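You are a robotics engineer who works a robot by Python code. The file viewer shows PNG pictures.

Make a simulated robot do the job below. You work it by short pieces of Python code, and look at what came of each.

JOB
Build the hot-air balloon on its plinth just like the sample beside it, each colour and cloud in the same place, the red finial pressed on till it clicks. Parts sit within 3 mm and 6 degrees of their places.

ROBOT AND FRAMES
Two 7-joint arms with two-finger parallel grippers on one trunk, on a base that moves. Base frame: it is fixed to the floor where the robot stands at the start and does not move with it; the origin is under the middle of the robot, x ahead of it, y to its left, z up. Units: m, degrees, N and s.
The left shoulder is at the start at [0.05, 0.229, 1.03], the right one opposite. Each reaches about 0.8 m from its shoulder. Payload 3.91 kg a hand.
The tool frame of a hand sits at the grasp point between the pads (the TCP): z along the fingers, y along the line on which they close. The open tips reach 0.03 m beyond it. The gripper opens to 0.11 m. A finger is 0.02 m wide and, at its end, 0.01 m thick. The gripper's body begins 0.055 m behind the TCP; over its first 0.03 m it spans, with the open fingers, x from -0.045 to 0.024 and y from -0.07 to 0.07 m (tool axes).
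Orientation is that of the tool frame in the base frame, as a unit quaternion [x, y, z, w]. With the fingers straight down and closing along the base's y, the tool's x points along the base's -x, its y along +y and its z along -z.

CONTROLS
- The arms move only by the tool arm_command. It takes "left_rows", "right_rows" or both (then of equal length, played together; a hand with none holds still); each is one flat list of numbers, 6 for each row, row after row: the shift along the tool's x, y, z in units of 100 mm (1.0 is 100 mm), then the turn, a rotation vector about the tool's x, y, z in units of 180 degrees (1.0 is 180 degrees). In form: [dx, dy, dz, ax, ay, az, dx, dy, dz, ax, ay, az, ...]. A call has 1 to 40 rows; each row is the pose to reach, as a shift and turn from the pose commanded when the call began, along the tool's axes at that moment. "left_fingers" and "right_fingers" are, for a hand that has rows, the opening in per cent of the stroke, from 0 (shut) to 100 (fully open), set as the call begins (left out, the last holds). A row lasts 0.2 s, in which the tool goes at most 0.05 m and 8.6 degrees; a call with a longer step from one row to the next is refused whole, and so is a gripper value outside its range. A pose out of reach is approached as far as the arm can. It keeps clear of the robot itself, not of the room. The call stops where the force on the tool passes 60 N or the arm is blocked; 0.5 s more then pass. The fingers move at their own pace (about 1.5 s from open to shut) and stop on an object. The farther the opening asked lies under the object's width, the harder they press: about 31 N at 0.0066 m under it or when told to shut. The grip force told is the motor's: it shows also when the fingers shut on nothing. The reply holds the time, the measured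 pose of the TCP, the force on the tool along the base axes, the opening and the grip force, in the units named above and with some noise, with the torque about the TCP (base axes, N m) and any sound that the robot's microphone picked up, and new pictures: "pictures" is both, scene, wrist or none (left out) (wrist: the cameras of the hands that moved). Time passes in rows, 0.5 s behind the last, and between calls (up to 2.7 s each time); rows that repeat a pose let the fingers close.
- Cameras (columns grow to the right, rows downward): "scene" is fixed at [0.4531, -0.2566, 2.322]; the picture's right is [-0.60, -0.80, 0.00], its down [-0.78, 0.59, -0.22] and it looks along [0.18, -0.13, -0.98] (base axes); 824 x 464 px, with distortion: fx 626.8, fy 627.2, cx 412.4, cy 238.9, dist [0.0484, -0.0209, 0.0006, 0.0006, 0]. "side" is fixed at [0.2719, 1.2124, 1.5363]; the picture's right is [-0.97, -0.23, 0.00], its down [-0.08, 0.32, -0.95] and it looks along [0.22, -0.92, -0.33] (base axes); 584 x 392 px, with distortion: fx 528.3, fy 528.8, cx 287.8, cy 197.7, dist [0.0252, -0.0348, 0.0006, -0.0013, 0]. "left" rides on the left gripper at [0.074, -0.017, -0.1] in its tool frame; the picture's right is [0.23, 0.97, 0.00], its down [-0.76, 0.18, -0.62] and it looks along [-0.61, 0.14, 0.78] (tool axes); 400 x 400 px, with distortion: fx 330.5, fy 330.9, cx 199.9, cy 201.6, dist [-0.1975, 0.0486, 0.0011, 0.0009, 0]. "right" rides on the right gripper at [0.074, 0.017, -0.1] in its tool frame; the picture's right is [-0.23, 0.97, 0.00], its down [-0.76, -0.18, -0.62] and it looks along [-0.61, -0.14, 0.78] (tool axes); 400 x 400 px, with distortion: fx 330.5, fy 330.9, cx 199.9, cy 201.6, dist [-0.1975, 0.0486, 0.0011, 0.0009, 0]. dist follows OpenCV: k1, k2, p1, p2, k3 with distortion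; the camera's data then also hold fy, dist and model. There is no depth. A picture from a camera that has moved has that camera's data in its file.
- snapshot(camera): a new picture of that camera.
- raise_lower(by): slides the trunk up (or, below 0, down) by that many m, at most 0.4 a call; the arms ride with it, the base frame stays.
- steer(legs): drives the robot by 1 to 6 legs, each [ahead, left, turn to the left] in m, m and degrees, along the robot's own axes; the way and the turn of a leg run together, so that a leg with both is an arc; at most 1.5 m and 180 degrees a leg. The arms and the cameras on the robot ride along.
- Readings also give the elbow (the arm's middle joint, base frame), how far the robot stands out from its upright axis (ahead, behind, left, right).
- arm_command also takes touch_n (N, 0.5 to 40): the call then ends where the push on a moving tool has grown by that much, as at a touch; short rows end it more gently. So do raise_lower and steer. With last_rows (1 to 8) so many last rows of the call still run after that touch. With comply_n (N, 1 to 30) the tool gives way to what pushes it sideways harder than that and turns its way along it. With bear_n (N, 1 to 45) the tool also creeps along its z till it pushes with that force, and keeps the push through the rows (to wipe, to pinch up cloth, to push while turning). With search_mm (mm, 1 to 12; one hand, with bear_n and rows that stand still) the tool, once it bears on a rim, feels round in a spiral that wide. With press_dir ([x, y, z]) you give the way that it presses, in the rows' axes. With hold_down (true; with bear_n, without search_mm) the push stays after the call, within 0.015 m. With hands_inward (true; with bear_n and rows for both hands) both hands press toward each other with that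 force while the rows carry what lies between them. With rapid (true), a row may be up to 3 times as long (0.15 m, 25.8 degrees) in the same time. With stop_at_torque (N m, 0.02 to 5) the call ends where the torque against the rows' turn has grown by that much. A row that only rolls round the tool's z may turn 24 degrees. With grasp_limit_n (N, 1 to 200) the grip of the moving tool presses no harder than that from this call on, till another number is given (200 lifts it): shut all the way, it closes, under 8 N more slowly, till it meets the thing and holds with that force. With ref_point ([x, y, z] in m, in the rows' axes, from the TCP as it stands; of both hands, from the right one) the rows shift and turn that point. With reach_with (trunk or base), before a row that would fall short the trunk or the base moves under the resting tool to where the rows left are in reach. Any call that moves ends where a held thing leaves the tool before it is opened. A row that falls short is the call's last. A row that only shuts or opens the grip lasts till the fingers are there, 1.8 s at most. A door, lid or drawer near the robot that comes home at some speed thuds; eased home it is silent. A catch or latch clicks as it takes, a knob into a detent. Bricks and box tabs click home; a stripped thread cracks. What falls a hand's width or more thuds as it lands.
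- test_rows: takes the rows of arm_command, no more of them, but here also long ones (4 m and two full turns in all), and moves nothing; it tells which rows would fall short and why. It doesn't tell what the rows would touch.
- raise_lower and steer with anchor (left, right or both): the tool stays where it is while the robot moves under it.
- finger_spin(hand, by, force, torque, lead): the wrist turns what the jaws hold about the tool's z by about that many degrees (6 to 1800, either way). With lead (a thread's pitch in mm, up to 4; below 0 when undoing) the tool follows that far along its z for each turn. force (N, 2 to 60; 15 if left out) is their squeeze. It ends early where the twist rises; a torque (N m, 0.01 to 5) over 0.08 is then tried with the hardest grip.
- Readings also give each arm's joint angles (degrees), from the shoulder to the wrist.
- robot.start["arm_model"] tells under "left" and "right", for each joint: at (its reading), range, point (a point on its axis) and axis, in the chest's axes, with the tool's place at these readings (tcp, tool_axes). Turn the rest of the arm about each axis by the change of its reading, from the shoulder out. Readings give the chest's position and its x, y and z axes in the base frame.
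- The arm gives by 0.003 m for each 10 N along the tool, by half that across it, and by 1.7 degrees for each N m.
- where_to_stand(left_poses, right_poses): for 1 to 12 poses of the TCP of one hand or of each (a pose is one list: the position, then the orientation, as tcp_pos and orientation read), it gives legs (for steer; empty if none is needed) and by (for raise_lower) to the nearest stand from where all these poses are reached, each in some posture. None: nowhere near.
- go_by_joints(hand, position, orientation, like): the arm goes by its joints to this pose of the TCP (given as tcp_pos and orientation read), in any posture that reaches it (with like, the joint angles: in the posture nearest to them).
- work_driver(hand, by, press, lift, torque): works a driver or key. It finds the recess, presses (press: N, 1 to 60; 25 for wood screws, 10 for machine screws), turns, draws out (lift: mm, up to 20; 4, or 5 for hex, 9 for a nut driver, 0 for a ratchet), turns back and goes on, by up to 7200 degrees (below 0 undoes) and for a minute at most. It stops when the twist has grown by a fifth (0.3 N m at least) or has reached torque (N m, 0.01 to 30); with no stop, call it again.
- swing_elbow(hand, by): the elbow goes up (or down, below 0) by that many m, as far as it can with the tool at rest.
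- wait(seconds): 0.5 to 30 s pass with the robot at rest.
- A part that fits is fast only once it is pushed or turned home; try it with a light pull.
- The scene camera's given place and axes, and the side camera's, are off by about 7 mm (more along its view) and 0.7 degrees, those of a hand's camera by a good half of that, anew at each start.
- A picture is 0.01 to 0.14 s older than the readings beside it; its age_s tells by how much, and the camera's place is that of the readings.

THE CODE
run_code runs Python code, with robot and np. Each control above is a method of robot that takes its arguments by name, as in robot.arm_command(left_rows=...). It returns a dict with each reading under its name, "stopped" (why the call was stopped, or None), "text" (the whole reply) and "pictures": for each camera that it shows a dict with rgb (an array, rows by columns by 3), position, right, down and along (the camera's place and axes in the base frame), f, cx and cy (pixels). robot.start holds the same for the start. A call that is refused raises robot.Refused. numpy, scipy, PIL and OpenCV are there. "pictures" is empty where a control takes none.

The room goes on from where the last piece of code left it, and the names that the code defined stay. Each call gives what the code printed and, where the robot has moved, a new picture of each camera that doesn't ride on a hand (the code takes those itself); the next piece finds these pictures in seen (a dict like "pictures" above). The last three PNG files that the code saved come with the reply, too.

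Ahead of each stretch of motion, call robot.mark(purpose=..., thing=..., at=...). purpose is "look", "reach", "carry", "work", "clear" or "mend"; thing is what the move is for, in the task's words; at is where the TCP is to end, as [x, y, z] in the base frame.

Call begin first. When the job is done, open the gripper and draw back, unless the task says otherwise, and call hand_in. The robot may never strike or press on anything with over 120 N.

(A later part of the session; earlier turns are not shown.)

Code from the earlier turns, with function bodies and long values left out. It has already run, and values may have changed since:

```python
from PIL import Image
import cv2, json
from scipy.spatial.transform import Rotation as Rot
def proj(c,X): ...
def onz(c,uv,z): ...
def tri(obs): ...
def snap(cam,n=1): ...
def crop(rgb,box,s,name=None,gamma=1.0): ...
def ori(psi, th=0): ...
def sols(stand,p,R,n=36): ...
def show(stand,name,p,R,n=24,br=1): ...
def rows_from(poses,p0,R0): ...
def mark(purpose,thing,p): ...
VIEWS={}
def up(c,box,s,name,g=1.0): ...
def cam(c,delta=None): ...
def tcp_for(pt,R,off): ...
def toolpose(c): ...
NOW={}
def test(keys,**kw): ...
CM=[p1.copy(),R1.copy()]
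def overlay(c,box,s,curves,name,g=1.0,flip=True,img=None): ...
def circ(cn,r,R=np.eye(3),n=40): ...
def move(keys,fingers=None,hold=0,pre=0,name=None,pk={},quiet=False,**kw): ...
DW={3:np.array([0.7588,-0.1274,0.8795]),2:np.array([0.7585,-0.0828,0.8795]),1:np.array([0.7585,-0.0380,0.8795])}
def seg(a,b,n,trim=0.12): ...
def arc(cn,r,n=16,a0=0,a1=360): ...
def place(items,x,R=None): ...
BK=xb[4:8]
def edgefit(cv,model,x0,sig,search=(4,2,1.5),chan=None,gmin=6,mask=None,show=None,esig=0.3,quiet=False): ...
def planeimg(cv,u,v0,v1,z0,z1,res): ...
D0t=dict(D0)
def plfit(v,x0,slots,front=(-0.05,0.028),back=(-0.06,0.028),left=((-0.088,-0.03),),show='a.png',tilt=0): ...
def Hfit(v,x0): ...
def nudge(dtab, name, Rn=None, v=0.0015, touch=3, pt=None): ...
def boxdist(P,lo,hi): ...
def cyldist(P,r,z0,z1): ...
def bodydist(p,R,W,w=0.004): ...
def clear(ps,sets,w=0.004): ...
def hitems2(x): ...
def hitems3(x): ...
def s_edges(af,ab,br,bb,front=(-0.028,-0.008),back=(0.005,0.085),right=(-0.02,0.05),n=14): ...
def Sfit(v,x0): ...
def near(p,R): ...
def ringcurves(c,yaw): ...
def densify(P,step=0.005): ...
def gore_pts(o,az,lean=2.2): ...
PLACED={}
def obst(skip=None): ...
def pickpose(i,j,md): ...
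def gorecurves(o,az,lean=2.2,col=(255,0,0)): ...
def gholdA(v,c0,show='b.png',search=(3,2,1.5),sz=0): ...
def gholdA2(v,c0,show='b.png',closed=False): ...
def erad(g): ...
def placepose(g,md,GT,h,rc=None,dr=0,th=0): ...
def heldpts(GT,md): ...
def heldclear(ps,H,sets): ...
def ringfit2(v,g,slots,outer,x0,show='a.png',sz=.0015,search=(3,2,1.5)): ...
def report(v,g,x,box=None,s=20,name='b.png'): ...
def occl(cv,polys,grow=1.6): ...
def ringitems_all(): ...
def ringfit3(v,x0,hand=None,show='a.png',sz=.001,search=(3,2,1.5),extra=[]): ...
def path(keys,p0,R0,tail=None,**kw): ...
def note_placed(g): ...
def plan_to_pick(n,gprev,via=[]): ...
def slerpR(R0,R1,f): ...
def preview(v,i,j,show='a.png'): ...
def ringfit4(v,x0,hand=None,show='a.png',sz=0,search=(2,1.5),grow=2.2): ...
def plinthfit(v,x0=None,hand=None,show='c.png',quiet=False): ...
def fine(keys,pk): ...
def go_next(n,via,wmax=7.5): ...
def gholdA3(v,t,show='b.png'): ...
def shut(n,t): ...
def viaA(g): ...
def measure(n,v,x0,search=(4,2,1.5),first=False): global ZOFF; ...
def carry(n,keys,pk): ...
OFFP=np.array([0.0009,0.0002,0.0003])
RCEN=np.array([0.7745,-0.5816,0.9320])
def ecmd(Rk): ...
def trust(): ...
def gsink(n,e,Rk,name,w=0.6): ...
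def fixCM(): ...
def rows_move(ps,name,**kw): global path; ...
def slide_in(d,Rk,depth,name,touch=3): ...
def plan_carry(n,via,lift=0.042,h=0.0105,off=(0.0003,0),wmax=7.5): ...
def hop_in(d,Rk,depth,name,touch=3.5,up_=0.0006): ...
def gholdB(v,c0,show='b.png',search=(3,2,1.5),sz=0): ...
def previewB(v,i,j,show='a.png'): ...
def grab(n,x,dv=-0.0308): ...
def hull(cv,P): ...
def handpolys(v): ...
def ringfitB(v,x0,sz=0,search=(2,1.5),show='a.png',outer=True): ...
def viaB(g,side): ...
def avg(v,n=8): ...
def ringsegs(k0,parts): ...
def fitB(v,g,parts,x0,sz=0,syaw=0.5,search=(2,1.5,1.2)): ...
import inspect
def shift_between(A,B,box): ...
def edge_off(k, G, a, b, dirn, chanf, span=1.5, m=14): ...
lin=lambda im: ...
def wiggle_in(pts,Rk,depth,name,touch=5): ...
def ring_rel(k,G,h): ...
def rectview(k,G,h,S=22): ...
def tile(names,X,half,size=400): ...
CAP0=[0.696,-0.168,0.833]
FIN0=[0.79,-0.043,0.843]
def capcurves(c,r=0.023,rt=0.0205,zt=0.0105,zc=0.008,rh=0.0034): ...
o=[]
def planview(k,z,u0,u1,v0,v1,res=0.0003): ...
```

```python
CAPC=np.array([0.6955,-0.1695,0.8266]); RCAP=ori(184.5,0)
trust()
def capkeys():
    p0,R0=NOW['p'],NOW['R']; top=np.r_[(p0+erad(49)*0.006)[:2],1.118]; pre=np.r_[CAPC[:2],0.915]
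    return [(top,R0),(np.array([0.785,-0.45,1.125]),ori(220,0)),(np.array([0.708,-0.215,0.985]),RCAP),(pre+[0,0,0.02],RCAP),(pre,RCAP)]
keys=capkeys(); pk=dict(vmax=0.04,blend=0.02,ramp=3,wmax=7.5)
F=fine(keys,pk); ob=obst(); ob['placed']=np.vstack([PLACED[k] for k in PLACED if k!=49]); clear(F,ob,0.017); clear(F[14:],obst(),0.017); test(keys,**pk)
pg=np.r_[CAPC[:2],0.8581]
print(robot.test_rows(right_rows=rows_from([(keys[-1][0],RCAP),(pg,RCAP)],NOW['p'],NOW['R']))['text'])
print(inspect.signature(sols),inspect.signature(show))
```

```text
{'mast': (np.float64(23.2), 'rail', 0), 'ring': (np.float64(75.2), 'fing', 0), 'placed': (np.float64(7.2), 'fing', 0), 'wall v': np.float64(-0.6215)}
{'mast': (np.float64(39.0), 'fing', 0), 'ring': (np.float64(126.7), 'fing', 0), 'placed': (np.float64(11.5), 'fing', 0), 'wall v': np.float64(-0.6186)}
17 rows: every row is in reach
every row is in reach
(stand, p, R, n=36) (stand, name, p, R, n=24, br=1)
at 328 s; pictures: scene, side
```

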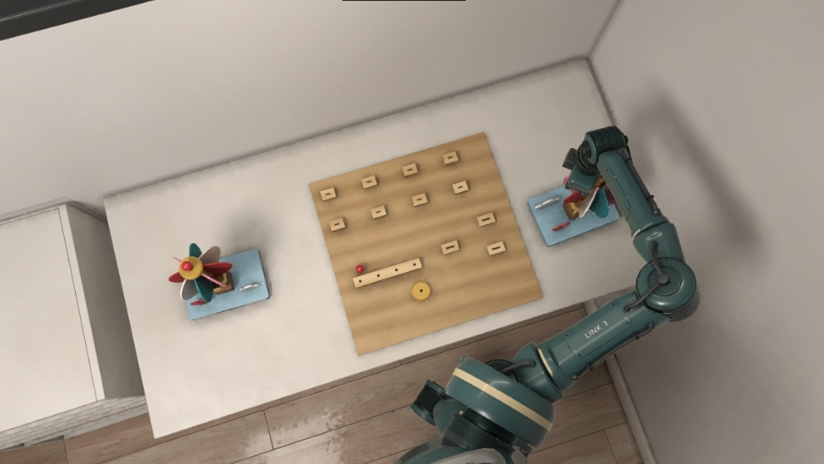

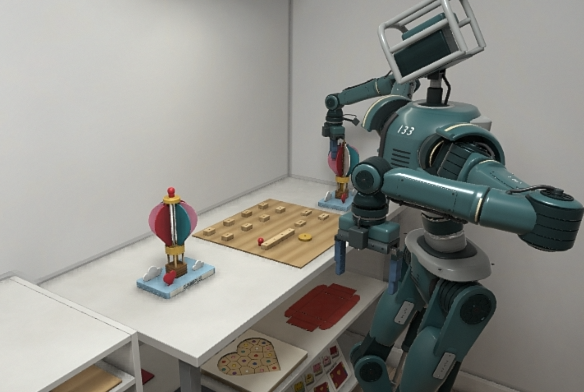

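```python
mark('clear','pink gore',keys[0][0])
r=move([],fingers=15,pre=1,name='g7open'); avg('g7open')
up(cam('g7open'),(0,0,400,300),3,'c.png')
trust(); keys=capkeys()
mark('reach','yellow cap',pg)
r=move(keys,name='kpre',pk=pk); avg('kpre')
o=overlay(cam('kpre'),(100,0,300,200),4,capcurves(CAPC,zt=0.0113,zc=0.0084,rh=0.0036),None)
Image.fromarray(np.hstack([o,crop(VIEWS['kpre']['rgb'],(100,0,300,200),4)[::-1,::-1]])).save('a.png')
```

```text
1 rows t 329.0 now [ 0.8036 -0.5495  1.0375] [229.68   0.12  -0.16] miss mm [ 0.8 -0.9  0.3] deg [-0.19 -0.04 -0.02]
   F [-0.9  0.2  0.4] M [ 0.03 -0.05 -0.01] w 0.0173 gf 0.1 q [54.9, 125.9, -84.8, 84.2, 113.4, -69.2, -52.1] elb [ 0.52 -0.52  1.33] ch 1.2299
17 rows t 332.8 now [ 0.6979 -0.169   0.9137] [184.35  -0.02  -0.15] miss mm [ 2.4  0.5 -1.3] deg [-0.15 -0.03 -0.15]
   F [0.  0.2 0. ] M [0.06 0.02 0.  ] w 0.0173 gf 0.1 q [16.8, 88.6, -44.9, 130.6, 69.8, -70.0, 83.2] elb [ 0.67 -0.45  1.21] ch 1.2298
at 333 s; pictures: scene, side, c.png, a.png
```

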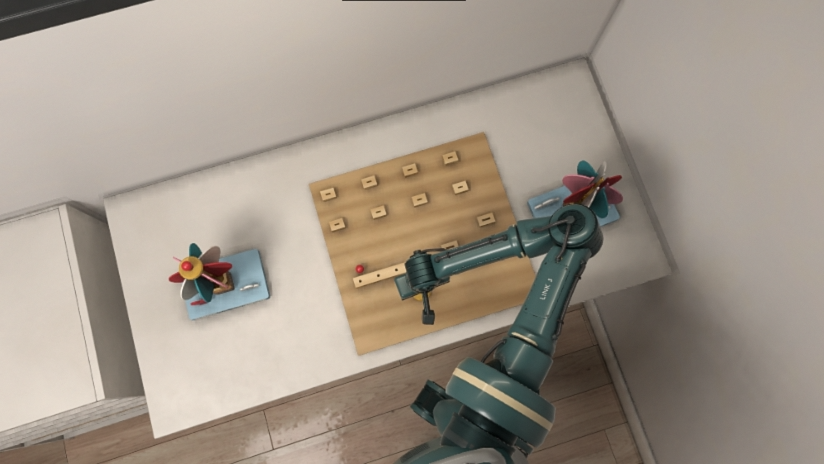

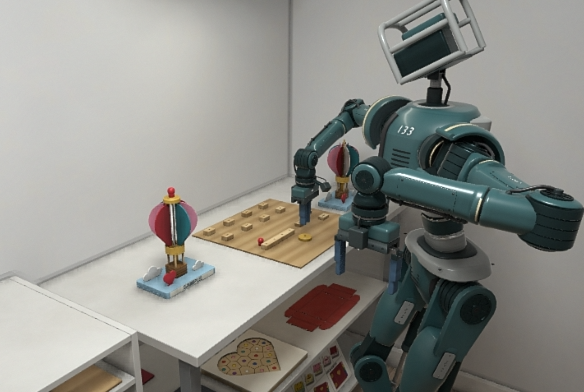

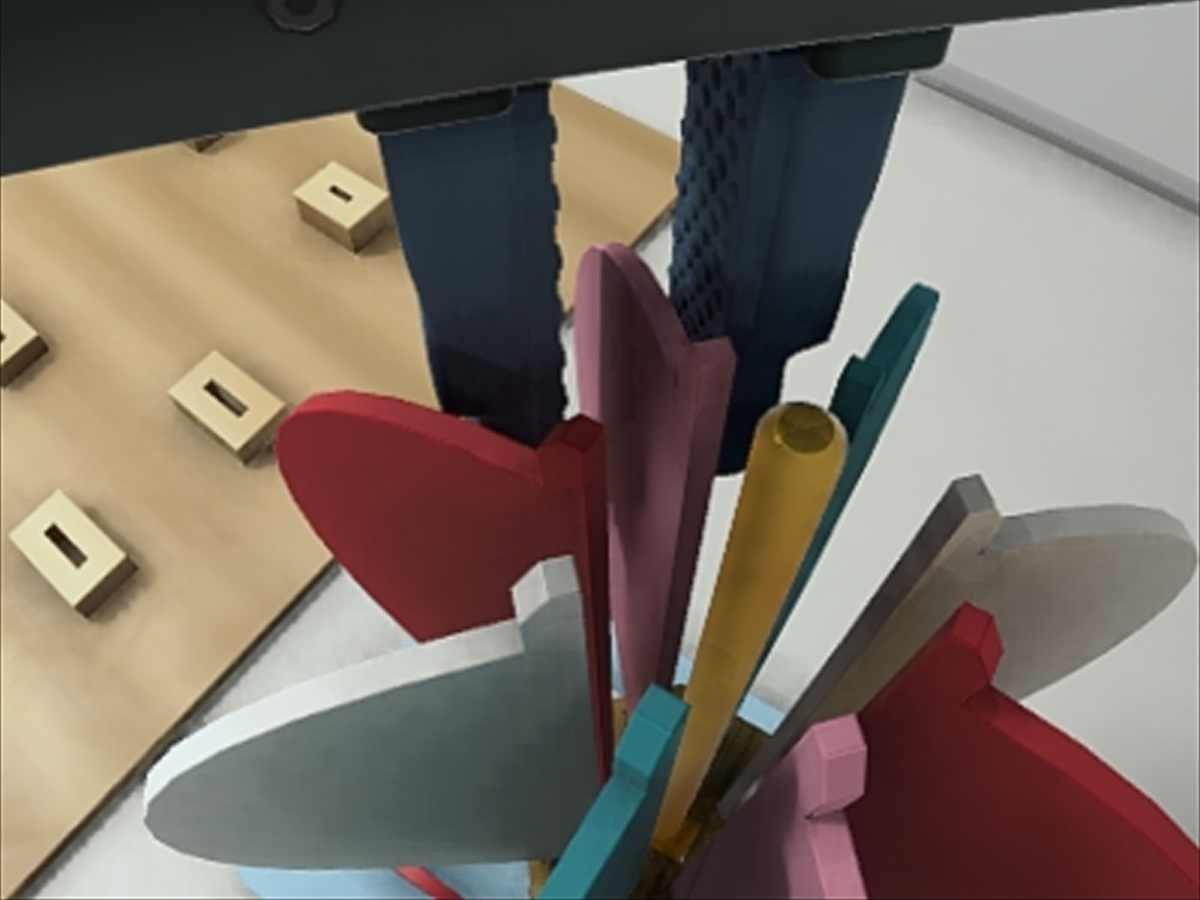

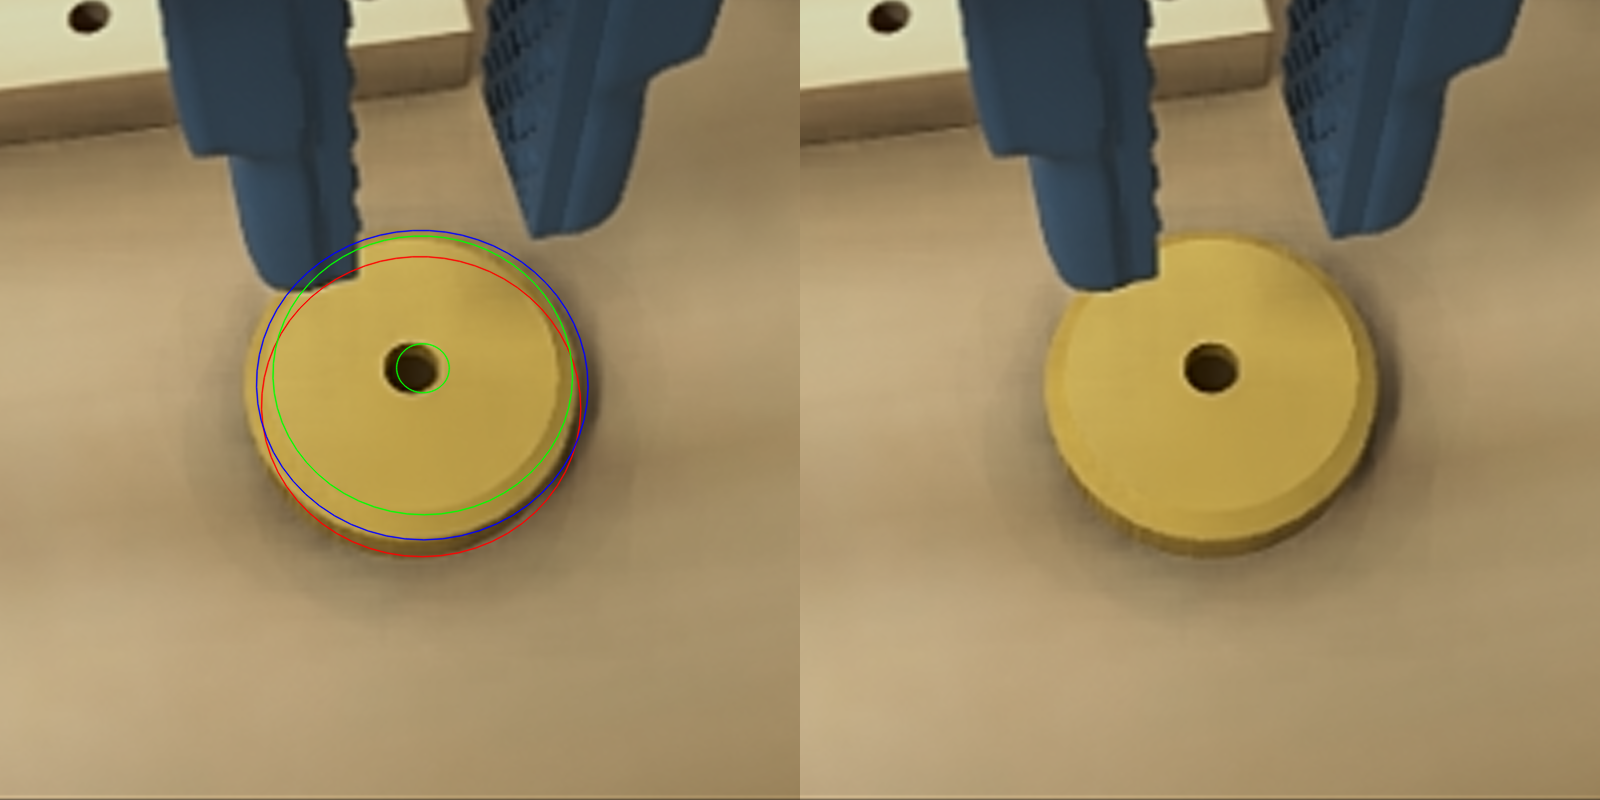

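```python
def capitems(x,R=np.eye(3),psi=184.5,side=True):
    # x: centre of the underside, then r, z of the shoulder, r of the top, z of the top, r of the hole
    r_,zc,rt,zt,rh=x[3:8]
    it=[(*arc([0,0,zt],rh,16),0),(*arc([0,0,zc],r_,14,psi-50,psi+50),0),(*arc([0,0,0],r_,12,psi-45,psi+35),0),(*arc([0,0,zt],rt,8,psi+10,psi+110),0)]
    if side: it+=[(*arc([0,0,zc],r_,8,psi+75,psi+150),0),(*arc([0,0,zc],r_,6,psi-110,psi-70),0)]
    return [(a@R.T+x[:3],t@R.T,pol) for a,t,pol in it]
xk=edgefit(cam('kpre'),capitems,np.r_[CAPC+[0,0.0016,0],0.023,0.0084,0.020,0.0113,0.0036],[.002,.002,0,.0005,.001,.001,.001,.0003],search=(2.5,1.5,1.2),gmin=2,chan=(0.7,0.7,-0.6),show=('a.png',None))
p,R=toolpose('kpre'); print(R.T@(xk[:3]-p)*1000, CM[0]+OFFP)
```

```text
fit 0.69552 -0.1679 0.8266 0.022982 0.0089214 0.019936 0.011911 0.0036825 | sd 0.0001 5e-05 0 7e-05 0.0003 8e-05 0.0003 5e-05 n 61 / 64 mad 0.08
[ 2.2806  1.4868 87.0661] [ 0.6955 -0.1695  0.915 ]
at 333 s; pictures: a.png
```

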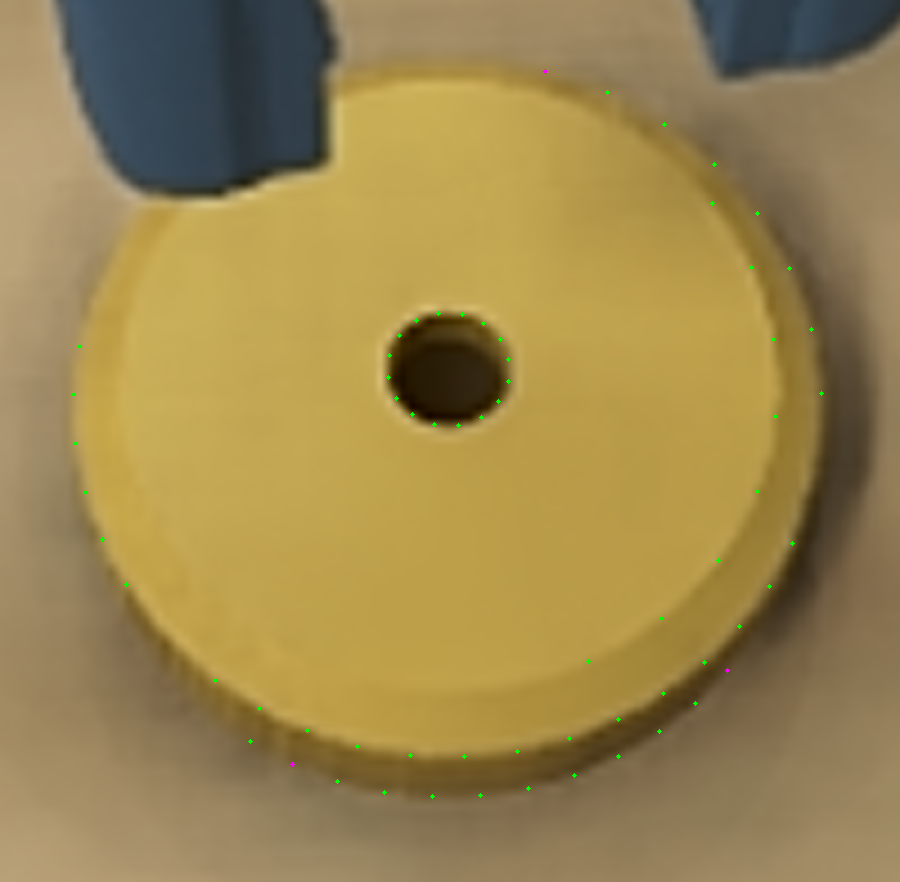

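```python
KD=xk[3:].copy(); KD[:]=[0.023,0.009,0.020,0.012,0.0037]
pg=np.array([0.6962,-0.1679,0.8582])
r=move([(pg+[0,0,0.036],RCAP),(pg,RCAP)],fingers=56,name='kat',pk=dict(vmax=0.006,ramp=1.5,blend=0.008),touch_n=2.5); avg('kat')
xk=edgefit(cam('kat'),lambda x:capitems(x,side=False),np.r_[xk[:3],KD],[.002,.002,.002,0,0,0,0,0],search=(4,2,1.2),gmin=2,chan=(0.7,0.7,-0.6),show=('a.png',None))
p,R=toolpose('kat'); print(R.T@(xk[:3]-p)*1000)
up(cam('kat'),(60,0,340,260),3,'b.png')
```

```text
11 rows t 335.7 now [ 0.6971 -0.1684  0.8592] [184.3   -0.12  -0.04] miss mm [ 0.9 -0.5  1. ] deg [-0.03 -0.13 -0.2 ]
   F [-0.6 -0.7  0.7] M [-0.04  0.04 -0.05] w 0.0612 gf 0.1 q [13.0, 81.9, -48.5, 124.8, 61.4, -67.0, 83.4] elb [ 0.67 -0.44  1.17] ch 1.2298
fit 0.69621 -0.16783 0.82659 0.023 0.009 0.02 0.012 0.0037 | sd 0.0001 6e-05 0.0002 0 0 0 0 0 n 50 / 50 mad 0.11
[ 0.9422  0.6586 32.58  ]
at 336 s; pictures: scene, side, a.png, b.png
```

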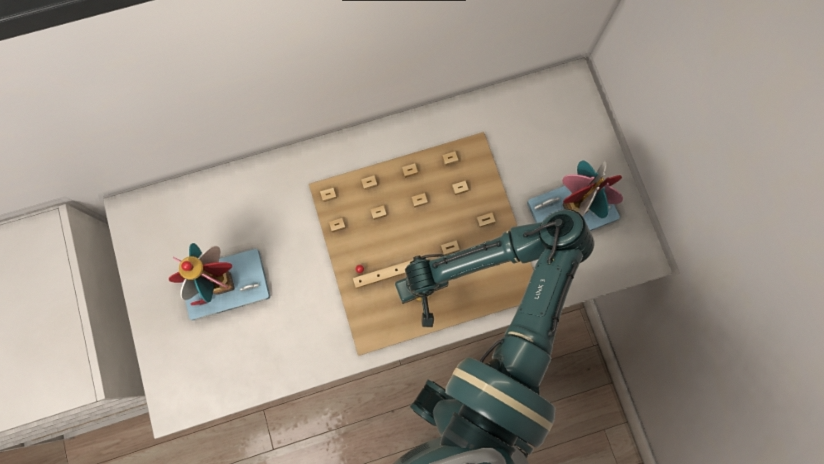

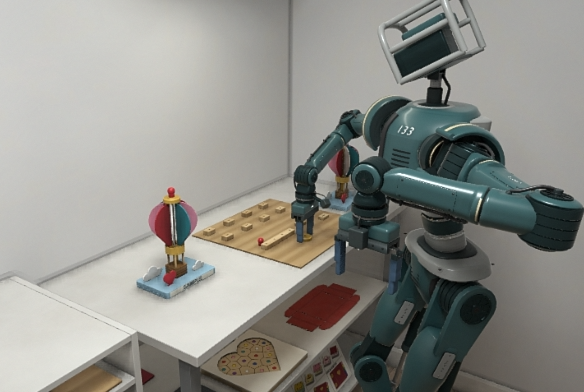

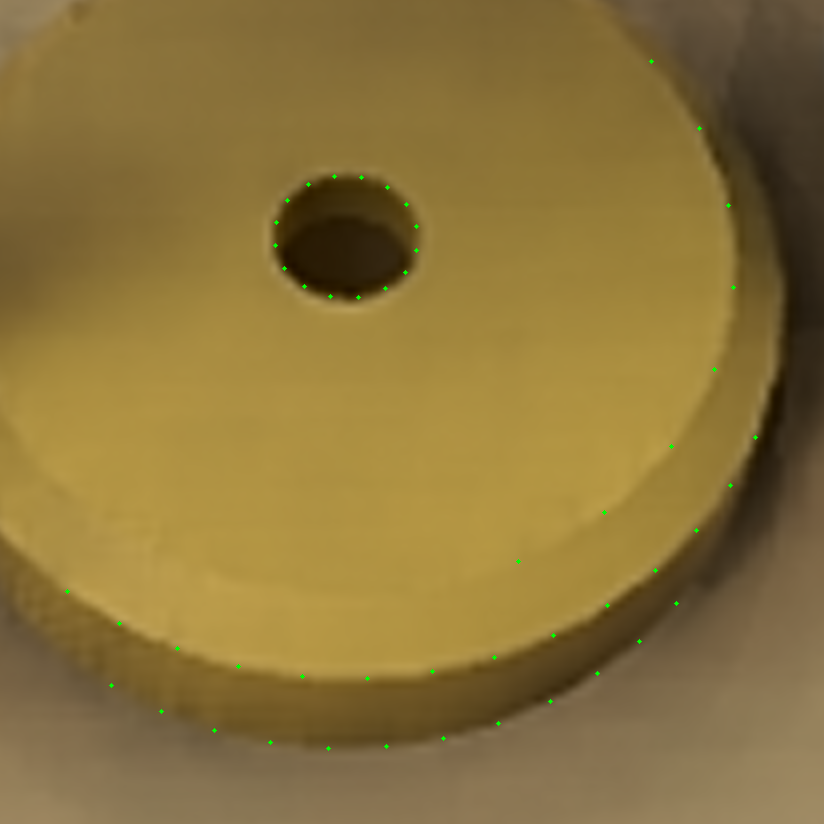

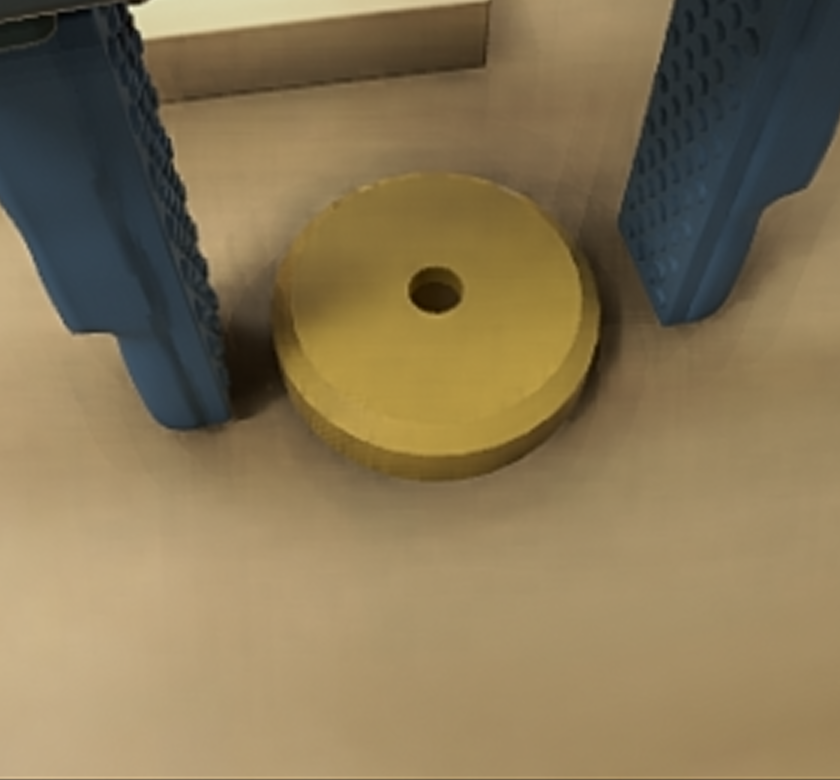

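```python
r=move([(NOW['p']+NOW['R']@[0,0.0003,0.0006],NOW['R'])],fingers=0,hold=3,name='kgrip',pk=dict(vmax=0.01,ramp=0)); avg('kgrip')
def capinhand(v,t0=(0.001,0,0.032),show='a.png'):
    p,R=toolpose(v); Rc=R@np.diag([1,-1,-1.])
    def mdl(y): return capitems(np.r_[p+R@y[:3],KD],Rc@Rot.from_rotvec([y[3],y[4],0],degrees=True).as_matrix(),psi=0,side=False)
    return edgefit(cam(v),mdl,np.r_[t0,0,0],[.002,.002,.002,1.5,1.5],search=(4,2,1.2),gmin=2,chan=(0.7,0.7,-0.6),show=(show,None))
yk=capinhand('kgrip')
up(cam('kgrip'),(60,0,340,260),3,'b.png')
```

```text
4 rows t 337.1 now [ 0.6975 -0.1684  0.8592] [184.3   -0.19  -0.05] miss mm [ 0.4 -0.3  0.6] deg [-0.01 -0.06 -0.01]
   F [-0.1 -0.9  2.8] M [ 0.04 -0.03  0.01] w 0.0444 gf 30.2 q [13.0, 81.9, -48.5, 124.7, 61.3, -67.0, 83.4] elb [ 0.67 -0.44  1.17] ch 1.2298
fit 0.0012342 2.3345e-05 0.032546 -0.1929 0.1 | sd 0.0002 0.0002 0.0003 0.6 0.4 n 47 / 50 mad 0.1
at 337 s; pictures: scene, side, a.png, b.png
```

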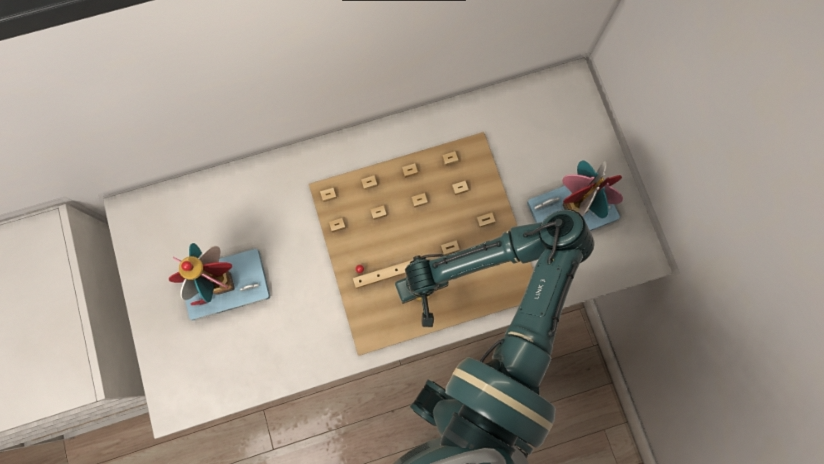

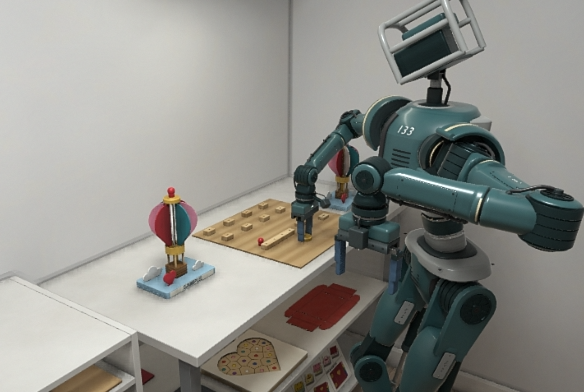

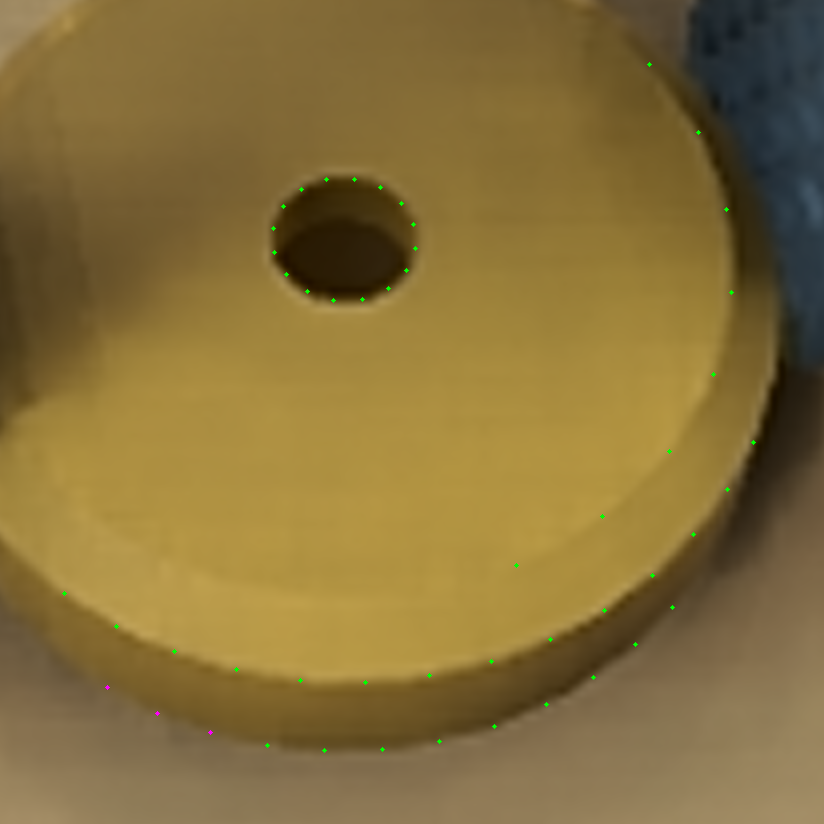

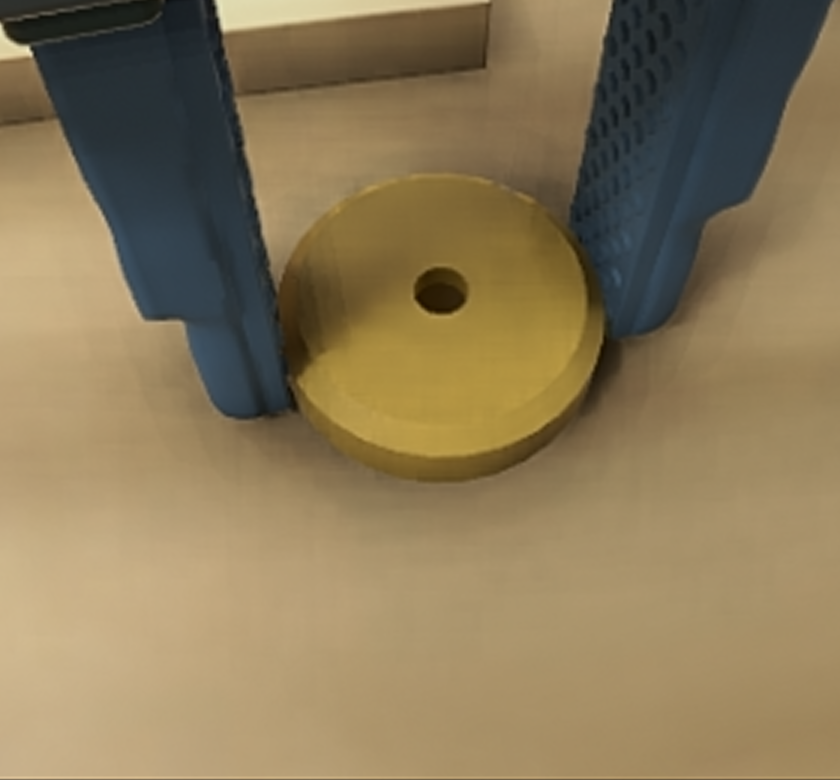

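```python
KT=np.array([0.0012,0,0.0325])
def tipitems(x,cv):
    # flat top (radius x[3]) and the two silhouette lines of the shaft (radius x[4])
    d=x[:3]-cv['position']; n_=np.cross(d,[0,0,1.]); n_/=np.linalg.norm(n_)
    it=[(*arc(x[:3],x[3],16),0)]
    for s_ in (-1,1): it.append((*seg(x[:3]+s_*n_*x[4]-[0,0,0.006],x[:3]+s_*n_*x[4]-[0,0,0.022],6,0),0))
    return it
rays=[]; tl=[]
for k in ('g6hov','g6mid','g6in','g6open','g7hov','g7in','g7in3','g7in6','g7seat','g7open'):
    cv=cam(k); tl.append(tile([k],[0.7738,-0.582,1.0805],0.008,320))
    o=tl[-1]; d=np.linalg.norm(np.array([0.7738,-0.582,1.0805])-cv['position']); s_=320/(2*0.008*330/d); q0=proj(cv,np.array([[0.7738,-0.582,1.0805]]))[0]
    for q in proj(cv,circ([0.7738,-0.582,1.0815],0.0018,n=16)): cv2.circle(o,tuple(np.round(160-s_*(q-q0)).astype(int)),1,(0,255,0),-1)
Image.fromarray(np.vstack([np.hstack(tl[:5]),np.hstack(tl[5:])])).save('a.png')
```

```text
at 337 s; pictures: a.png
```

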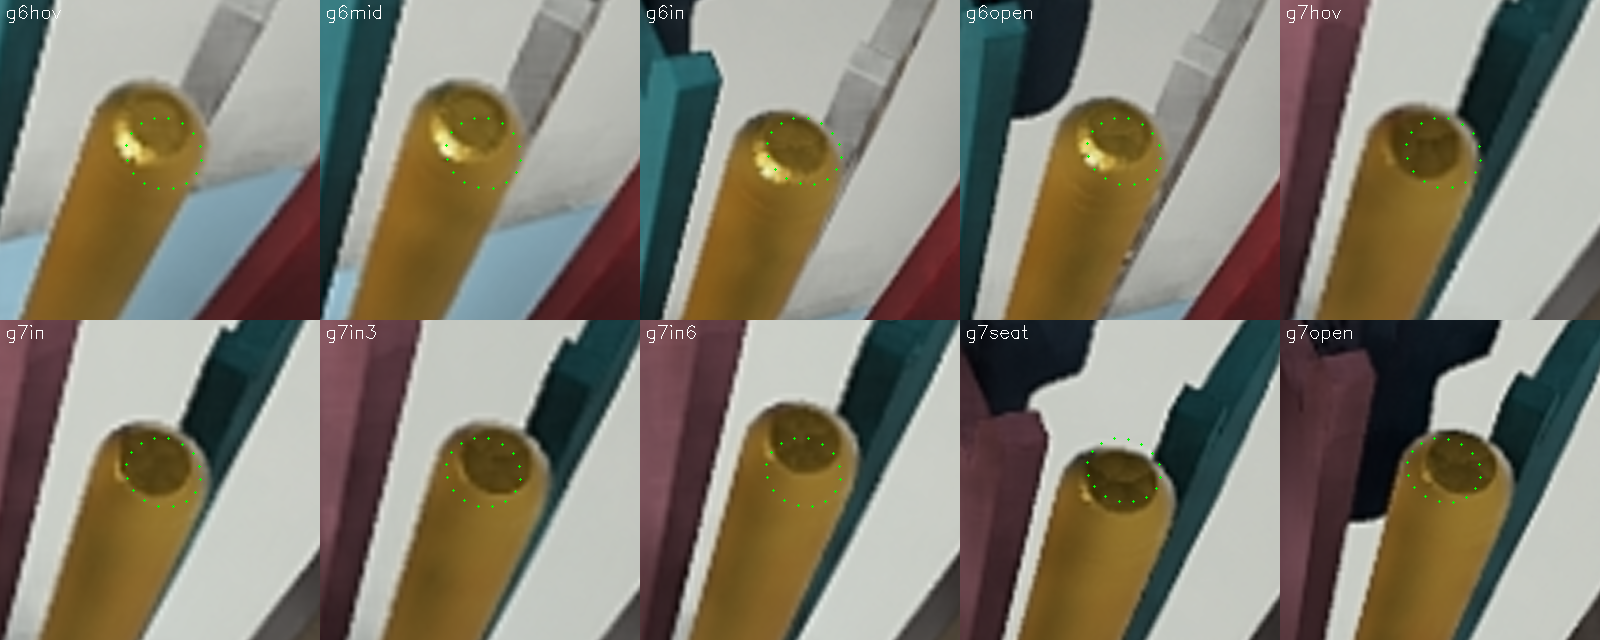

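```python
X0=np.array([0.7738,-0.582,1.0805])
names=('g6hov','g6mid','g6in','g6open','g7hov','g7in','g7in3','g7in6','g7seat','g7open')
pix=[(157,120),(478-320,122),(793-640,147),(1118-960,133),(1427-1280,145),(157,465-320),(496-320,463-320),(803-640,442-320),(1122-960,482-320),(1462-1280,463-320)]
obs=[]
for k,q in zip(names,pix):
    cv=cam(k); d=np.linalg.norm(X0-cv['position']); s_=320/(2*0.008*330/d); q0=proj(cv,X0[None])[0]
    uv=q0-(np.array(q)-160)/s_; obs.append((cv,uv)); print(k,np.round(onz(cv,uv,1.0815)*1000,1),np.round(onz(cv,uv,1.0825)*1000,1))
X,res=tri(obs); print(X,res)
# the side camera as a check of heights: sample and own mast
up(D0t if False else seen['side'],(315,125,375,215),9,'a.png') if False else None
c_,_=snap('side',6); Image.fromarray(np.hstack([crop(c_['rgb'],(140,180,210,300),7),crop(c_['rgb'],(310,110,380,230),7)]).astype(np.uint8)).save('a.png')
```

```text
g6hov [ 775.5 -582.1 1081.5] [ 775.1 -581.9 1082.5]
g6mid [ 775.4 -582.1 1081.5] [ 775.  -581.9 1082.5]
g6in [ 774.1 -581.5 1081.5] [ 773.6 -581.2 1082.5]
g6open [ 774.8 -582.  1081.5] [ 774.3 -581.7 1082.5]
g7hov [ 773.7 -581.2 1081.5] [ 773.2 -581.3 1082.5]
g7in [ 773.9 -581.6 1081.5] [ 773.5 -581.7 1082.5]
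g7in3 [ 774.5 -582.3 1081.5] [ 774.1 -582.4 1082.5]
g7in6 [ 775.1 -581.2 1081.5] [ 774.6 -581.3 1082.5]
g7seat [ 773.1 -582.3 1081.5] [ 772.5 -582.4 1082.5]
g7open [ 774.7 -582.6 1081.5] [ 774.  -582.7 1082.5]
[ 0.7747 -0.5819  1.081 ] [array([ 0.5, -3.7]), array([ 0.8, -3.4]), array([-0.3,  2.2]), array([ 1. , -1.6]), array([-4.4,  1. ]), array([-2.6,  1. ]), array([1.4, 0.6]), array([-1.4, -4.1]), array([-1.8,  5.6]), array([3.5, 0.7])]
at 337 s; pictures: a.png
```

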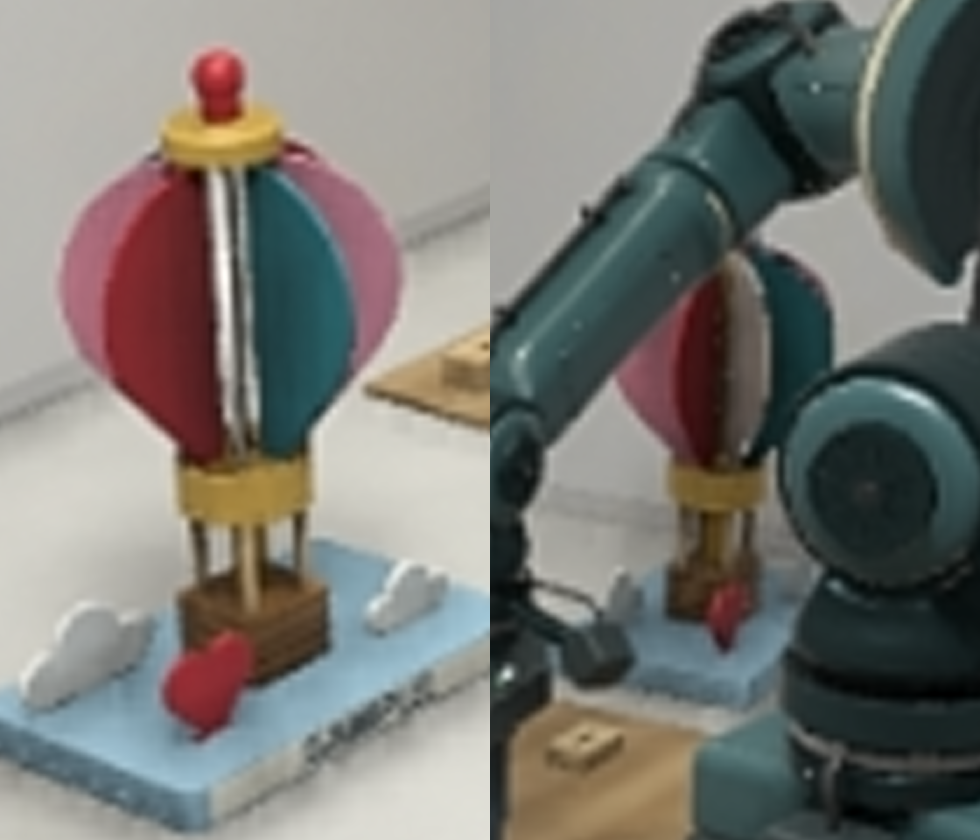

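```python
TIP=np.array([0.7745,-0.5819,1.0812]); trust()
hov=tcp_for(TIP+[0,0,-0.0045],RCAP,KT); p0=NOW['p']
keys=[(p0+[0,0,0.03],RCAP),(np.array([0.76,-0.44,1.115]),RCAP),(hov+[0,0.018,0.036],RCAP),(hov+[0,0,0.024],RCAP),(hov,RCAP)]
pk=dict(vmax=0.035,blend=0.012,ramp=3.5,wmax=7.5)
F=fine(keys,pk); clear(F,obst(),0.046)
Hc=np.vstack([circ(KT,0.023),circ(KT-[0,0,0.006],0.023),circ(KT,0.019)]); heldclear(F,Hc,obst()); test(keys,**pk)
ps=path(keys,p0,NOW['R'],**pk); print(np.round([(q[0]-hov)*1000 for q in ps],1)[-9:].tolist())
```

```text
{'mast': (np.float64(22.9), 'fing', 100), 'ring': (np.float64(146.9), 'fing', 100), 'placed': (np.float64(14.0), 'fing', 100), 'wall v': np.float64(-0.6435)}
held {'mast': (18.9, 100, 101), 'ring': (144.5, 100, 101), 'placed': (11.5, 100, 101)}
20 rows: every row is in reach
[[-23.4, 173.3, -20.4], [-17.2, 147.7, 0.7], [-12.5, 116.5, 12.0], [-8.4, 84.1, 19.9], [-4.3, 51.6, 27.8], [-0.4, 18.8, 33.6], [0.0, 1.2, 19.1], [0.0, -0.0, 4.8], [0.0, 0.0, 0.0]]
at 337 s; pictures: scene, side
```

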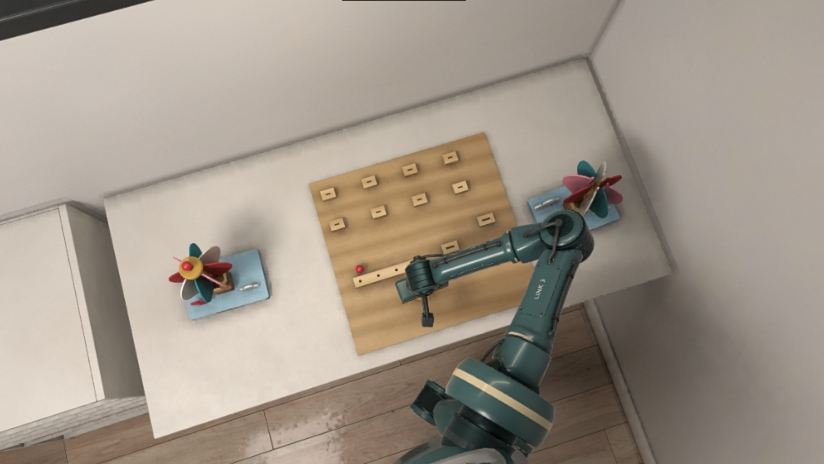

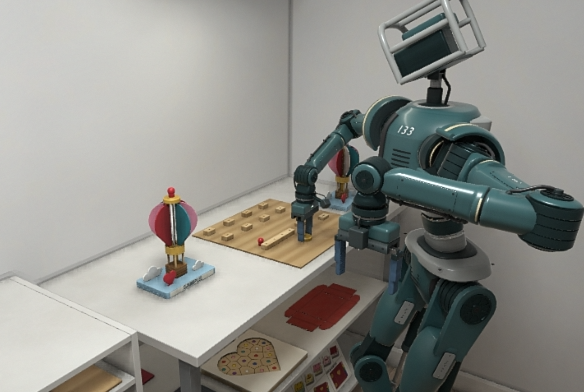

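```python
keys=[(p0+[0,0,0.03],RCAP),(np.array([0.76,-0.44,1.118]),RCAP),(hov+[0,0.018,0.038],RCAP),(hov+[0,0,0.026],RCAP),(hov+[0,0,0.0065],RCAP)]
pk=dict(vmax=0.035,blend=0.012,ramp=3.5,wmax=7.5,tail=(0.002,0.004,0.0055,0.0065))
ps=path(keys,p0,NOW['R'],**pk); print(np.round([(q[0]-hov)*1000 for q in ps],1)[-9:].tolist())
assert np.linalg.norm(ps[-1][0]-hov)<1e-4
mark('carry','yellow cap',tcp_for(np.r_[TIP[:2],1.058],RCAP,KT))
r=move(keys,name='khov',pk=pk); avg('khov')
yk=capinhand('khov',KT,'c.png')
cv=cam('khov'); p,R=toolpose('khov'); print('tip in tool',R.T@(TIP-p)*1000)
cur=[(circ(TIP,0.0018),(255,0,0),True)]+ringcurves(RCEN,4.3)+[(np.array([TIP+erad(a)*r_+[0,0,-0.0152] for r_ in (0.015,0.018)]),(0,255,255),False) for a in range(4,360,45)]
bx=(90,0,300,210)
Image.fromarray(np.hstack([overlay(cv,bx,4,cur,None),crop(cv['rgb'],bx,4)[::-1,::-1]])).save('a.png')
q=proj(cv,(p+R@(KT-[0,0,0.012]))[None])[0]; bx=(int(q[0])-14,int(q[1])-14,int(q[0])+14,int(q[1])+14)
Image.fromarray(np.hstack([overlay(cv,bx,24,cur[:1],None),np.clip((crop(cv['rgb'],bx,24)[::-1,::-1]/255.)**0.6*300,0,255).astype(np.uint8)])).save('b.png')
```

```text
[[-4.8, 55.6, 29.1], [-0.8, 23.0, 36.0], [0.0, 3.0, 25.1], [0.0, -0.0, 11.3], [0.0, 0.0, 6.5], [0.0, 0.0, 4.5], [0.0, 0.0, 2.5], [0.0, 0.0, 1.0], [0.0, 0.0, 0.0]]
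24 rows t 342.4 now [ 0.776  -0.5825  1.1084] [184.32  -0.09  -0.08] miss mm [ 0.3 -0.7 -0.8] deg [-0.07 -0.1  -0.18]
   F [ 0.6 -0.4 -0.9] M [0.03 0.02 0.01] w 0.0444 gf 30.5 q [48.3, 134.2, -79.5, 81.7, 121.6, -74.7, -15.7] elb [ 0.49 -0.51  1.37] ch 1.2293
fit 0.0013262 3.6169e-05 0.03244 -0.16067 -0.14877 | sd 0.0001 0.0001 0.0003 0.5 0.4 n 47 / 50 mad 0.09
tip in tool [ 1.4606  0.7414 27.2402]
at 342 s; pictures: scene, side, c.png, a.png, b.png
```

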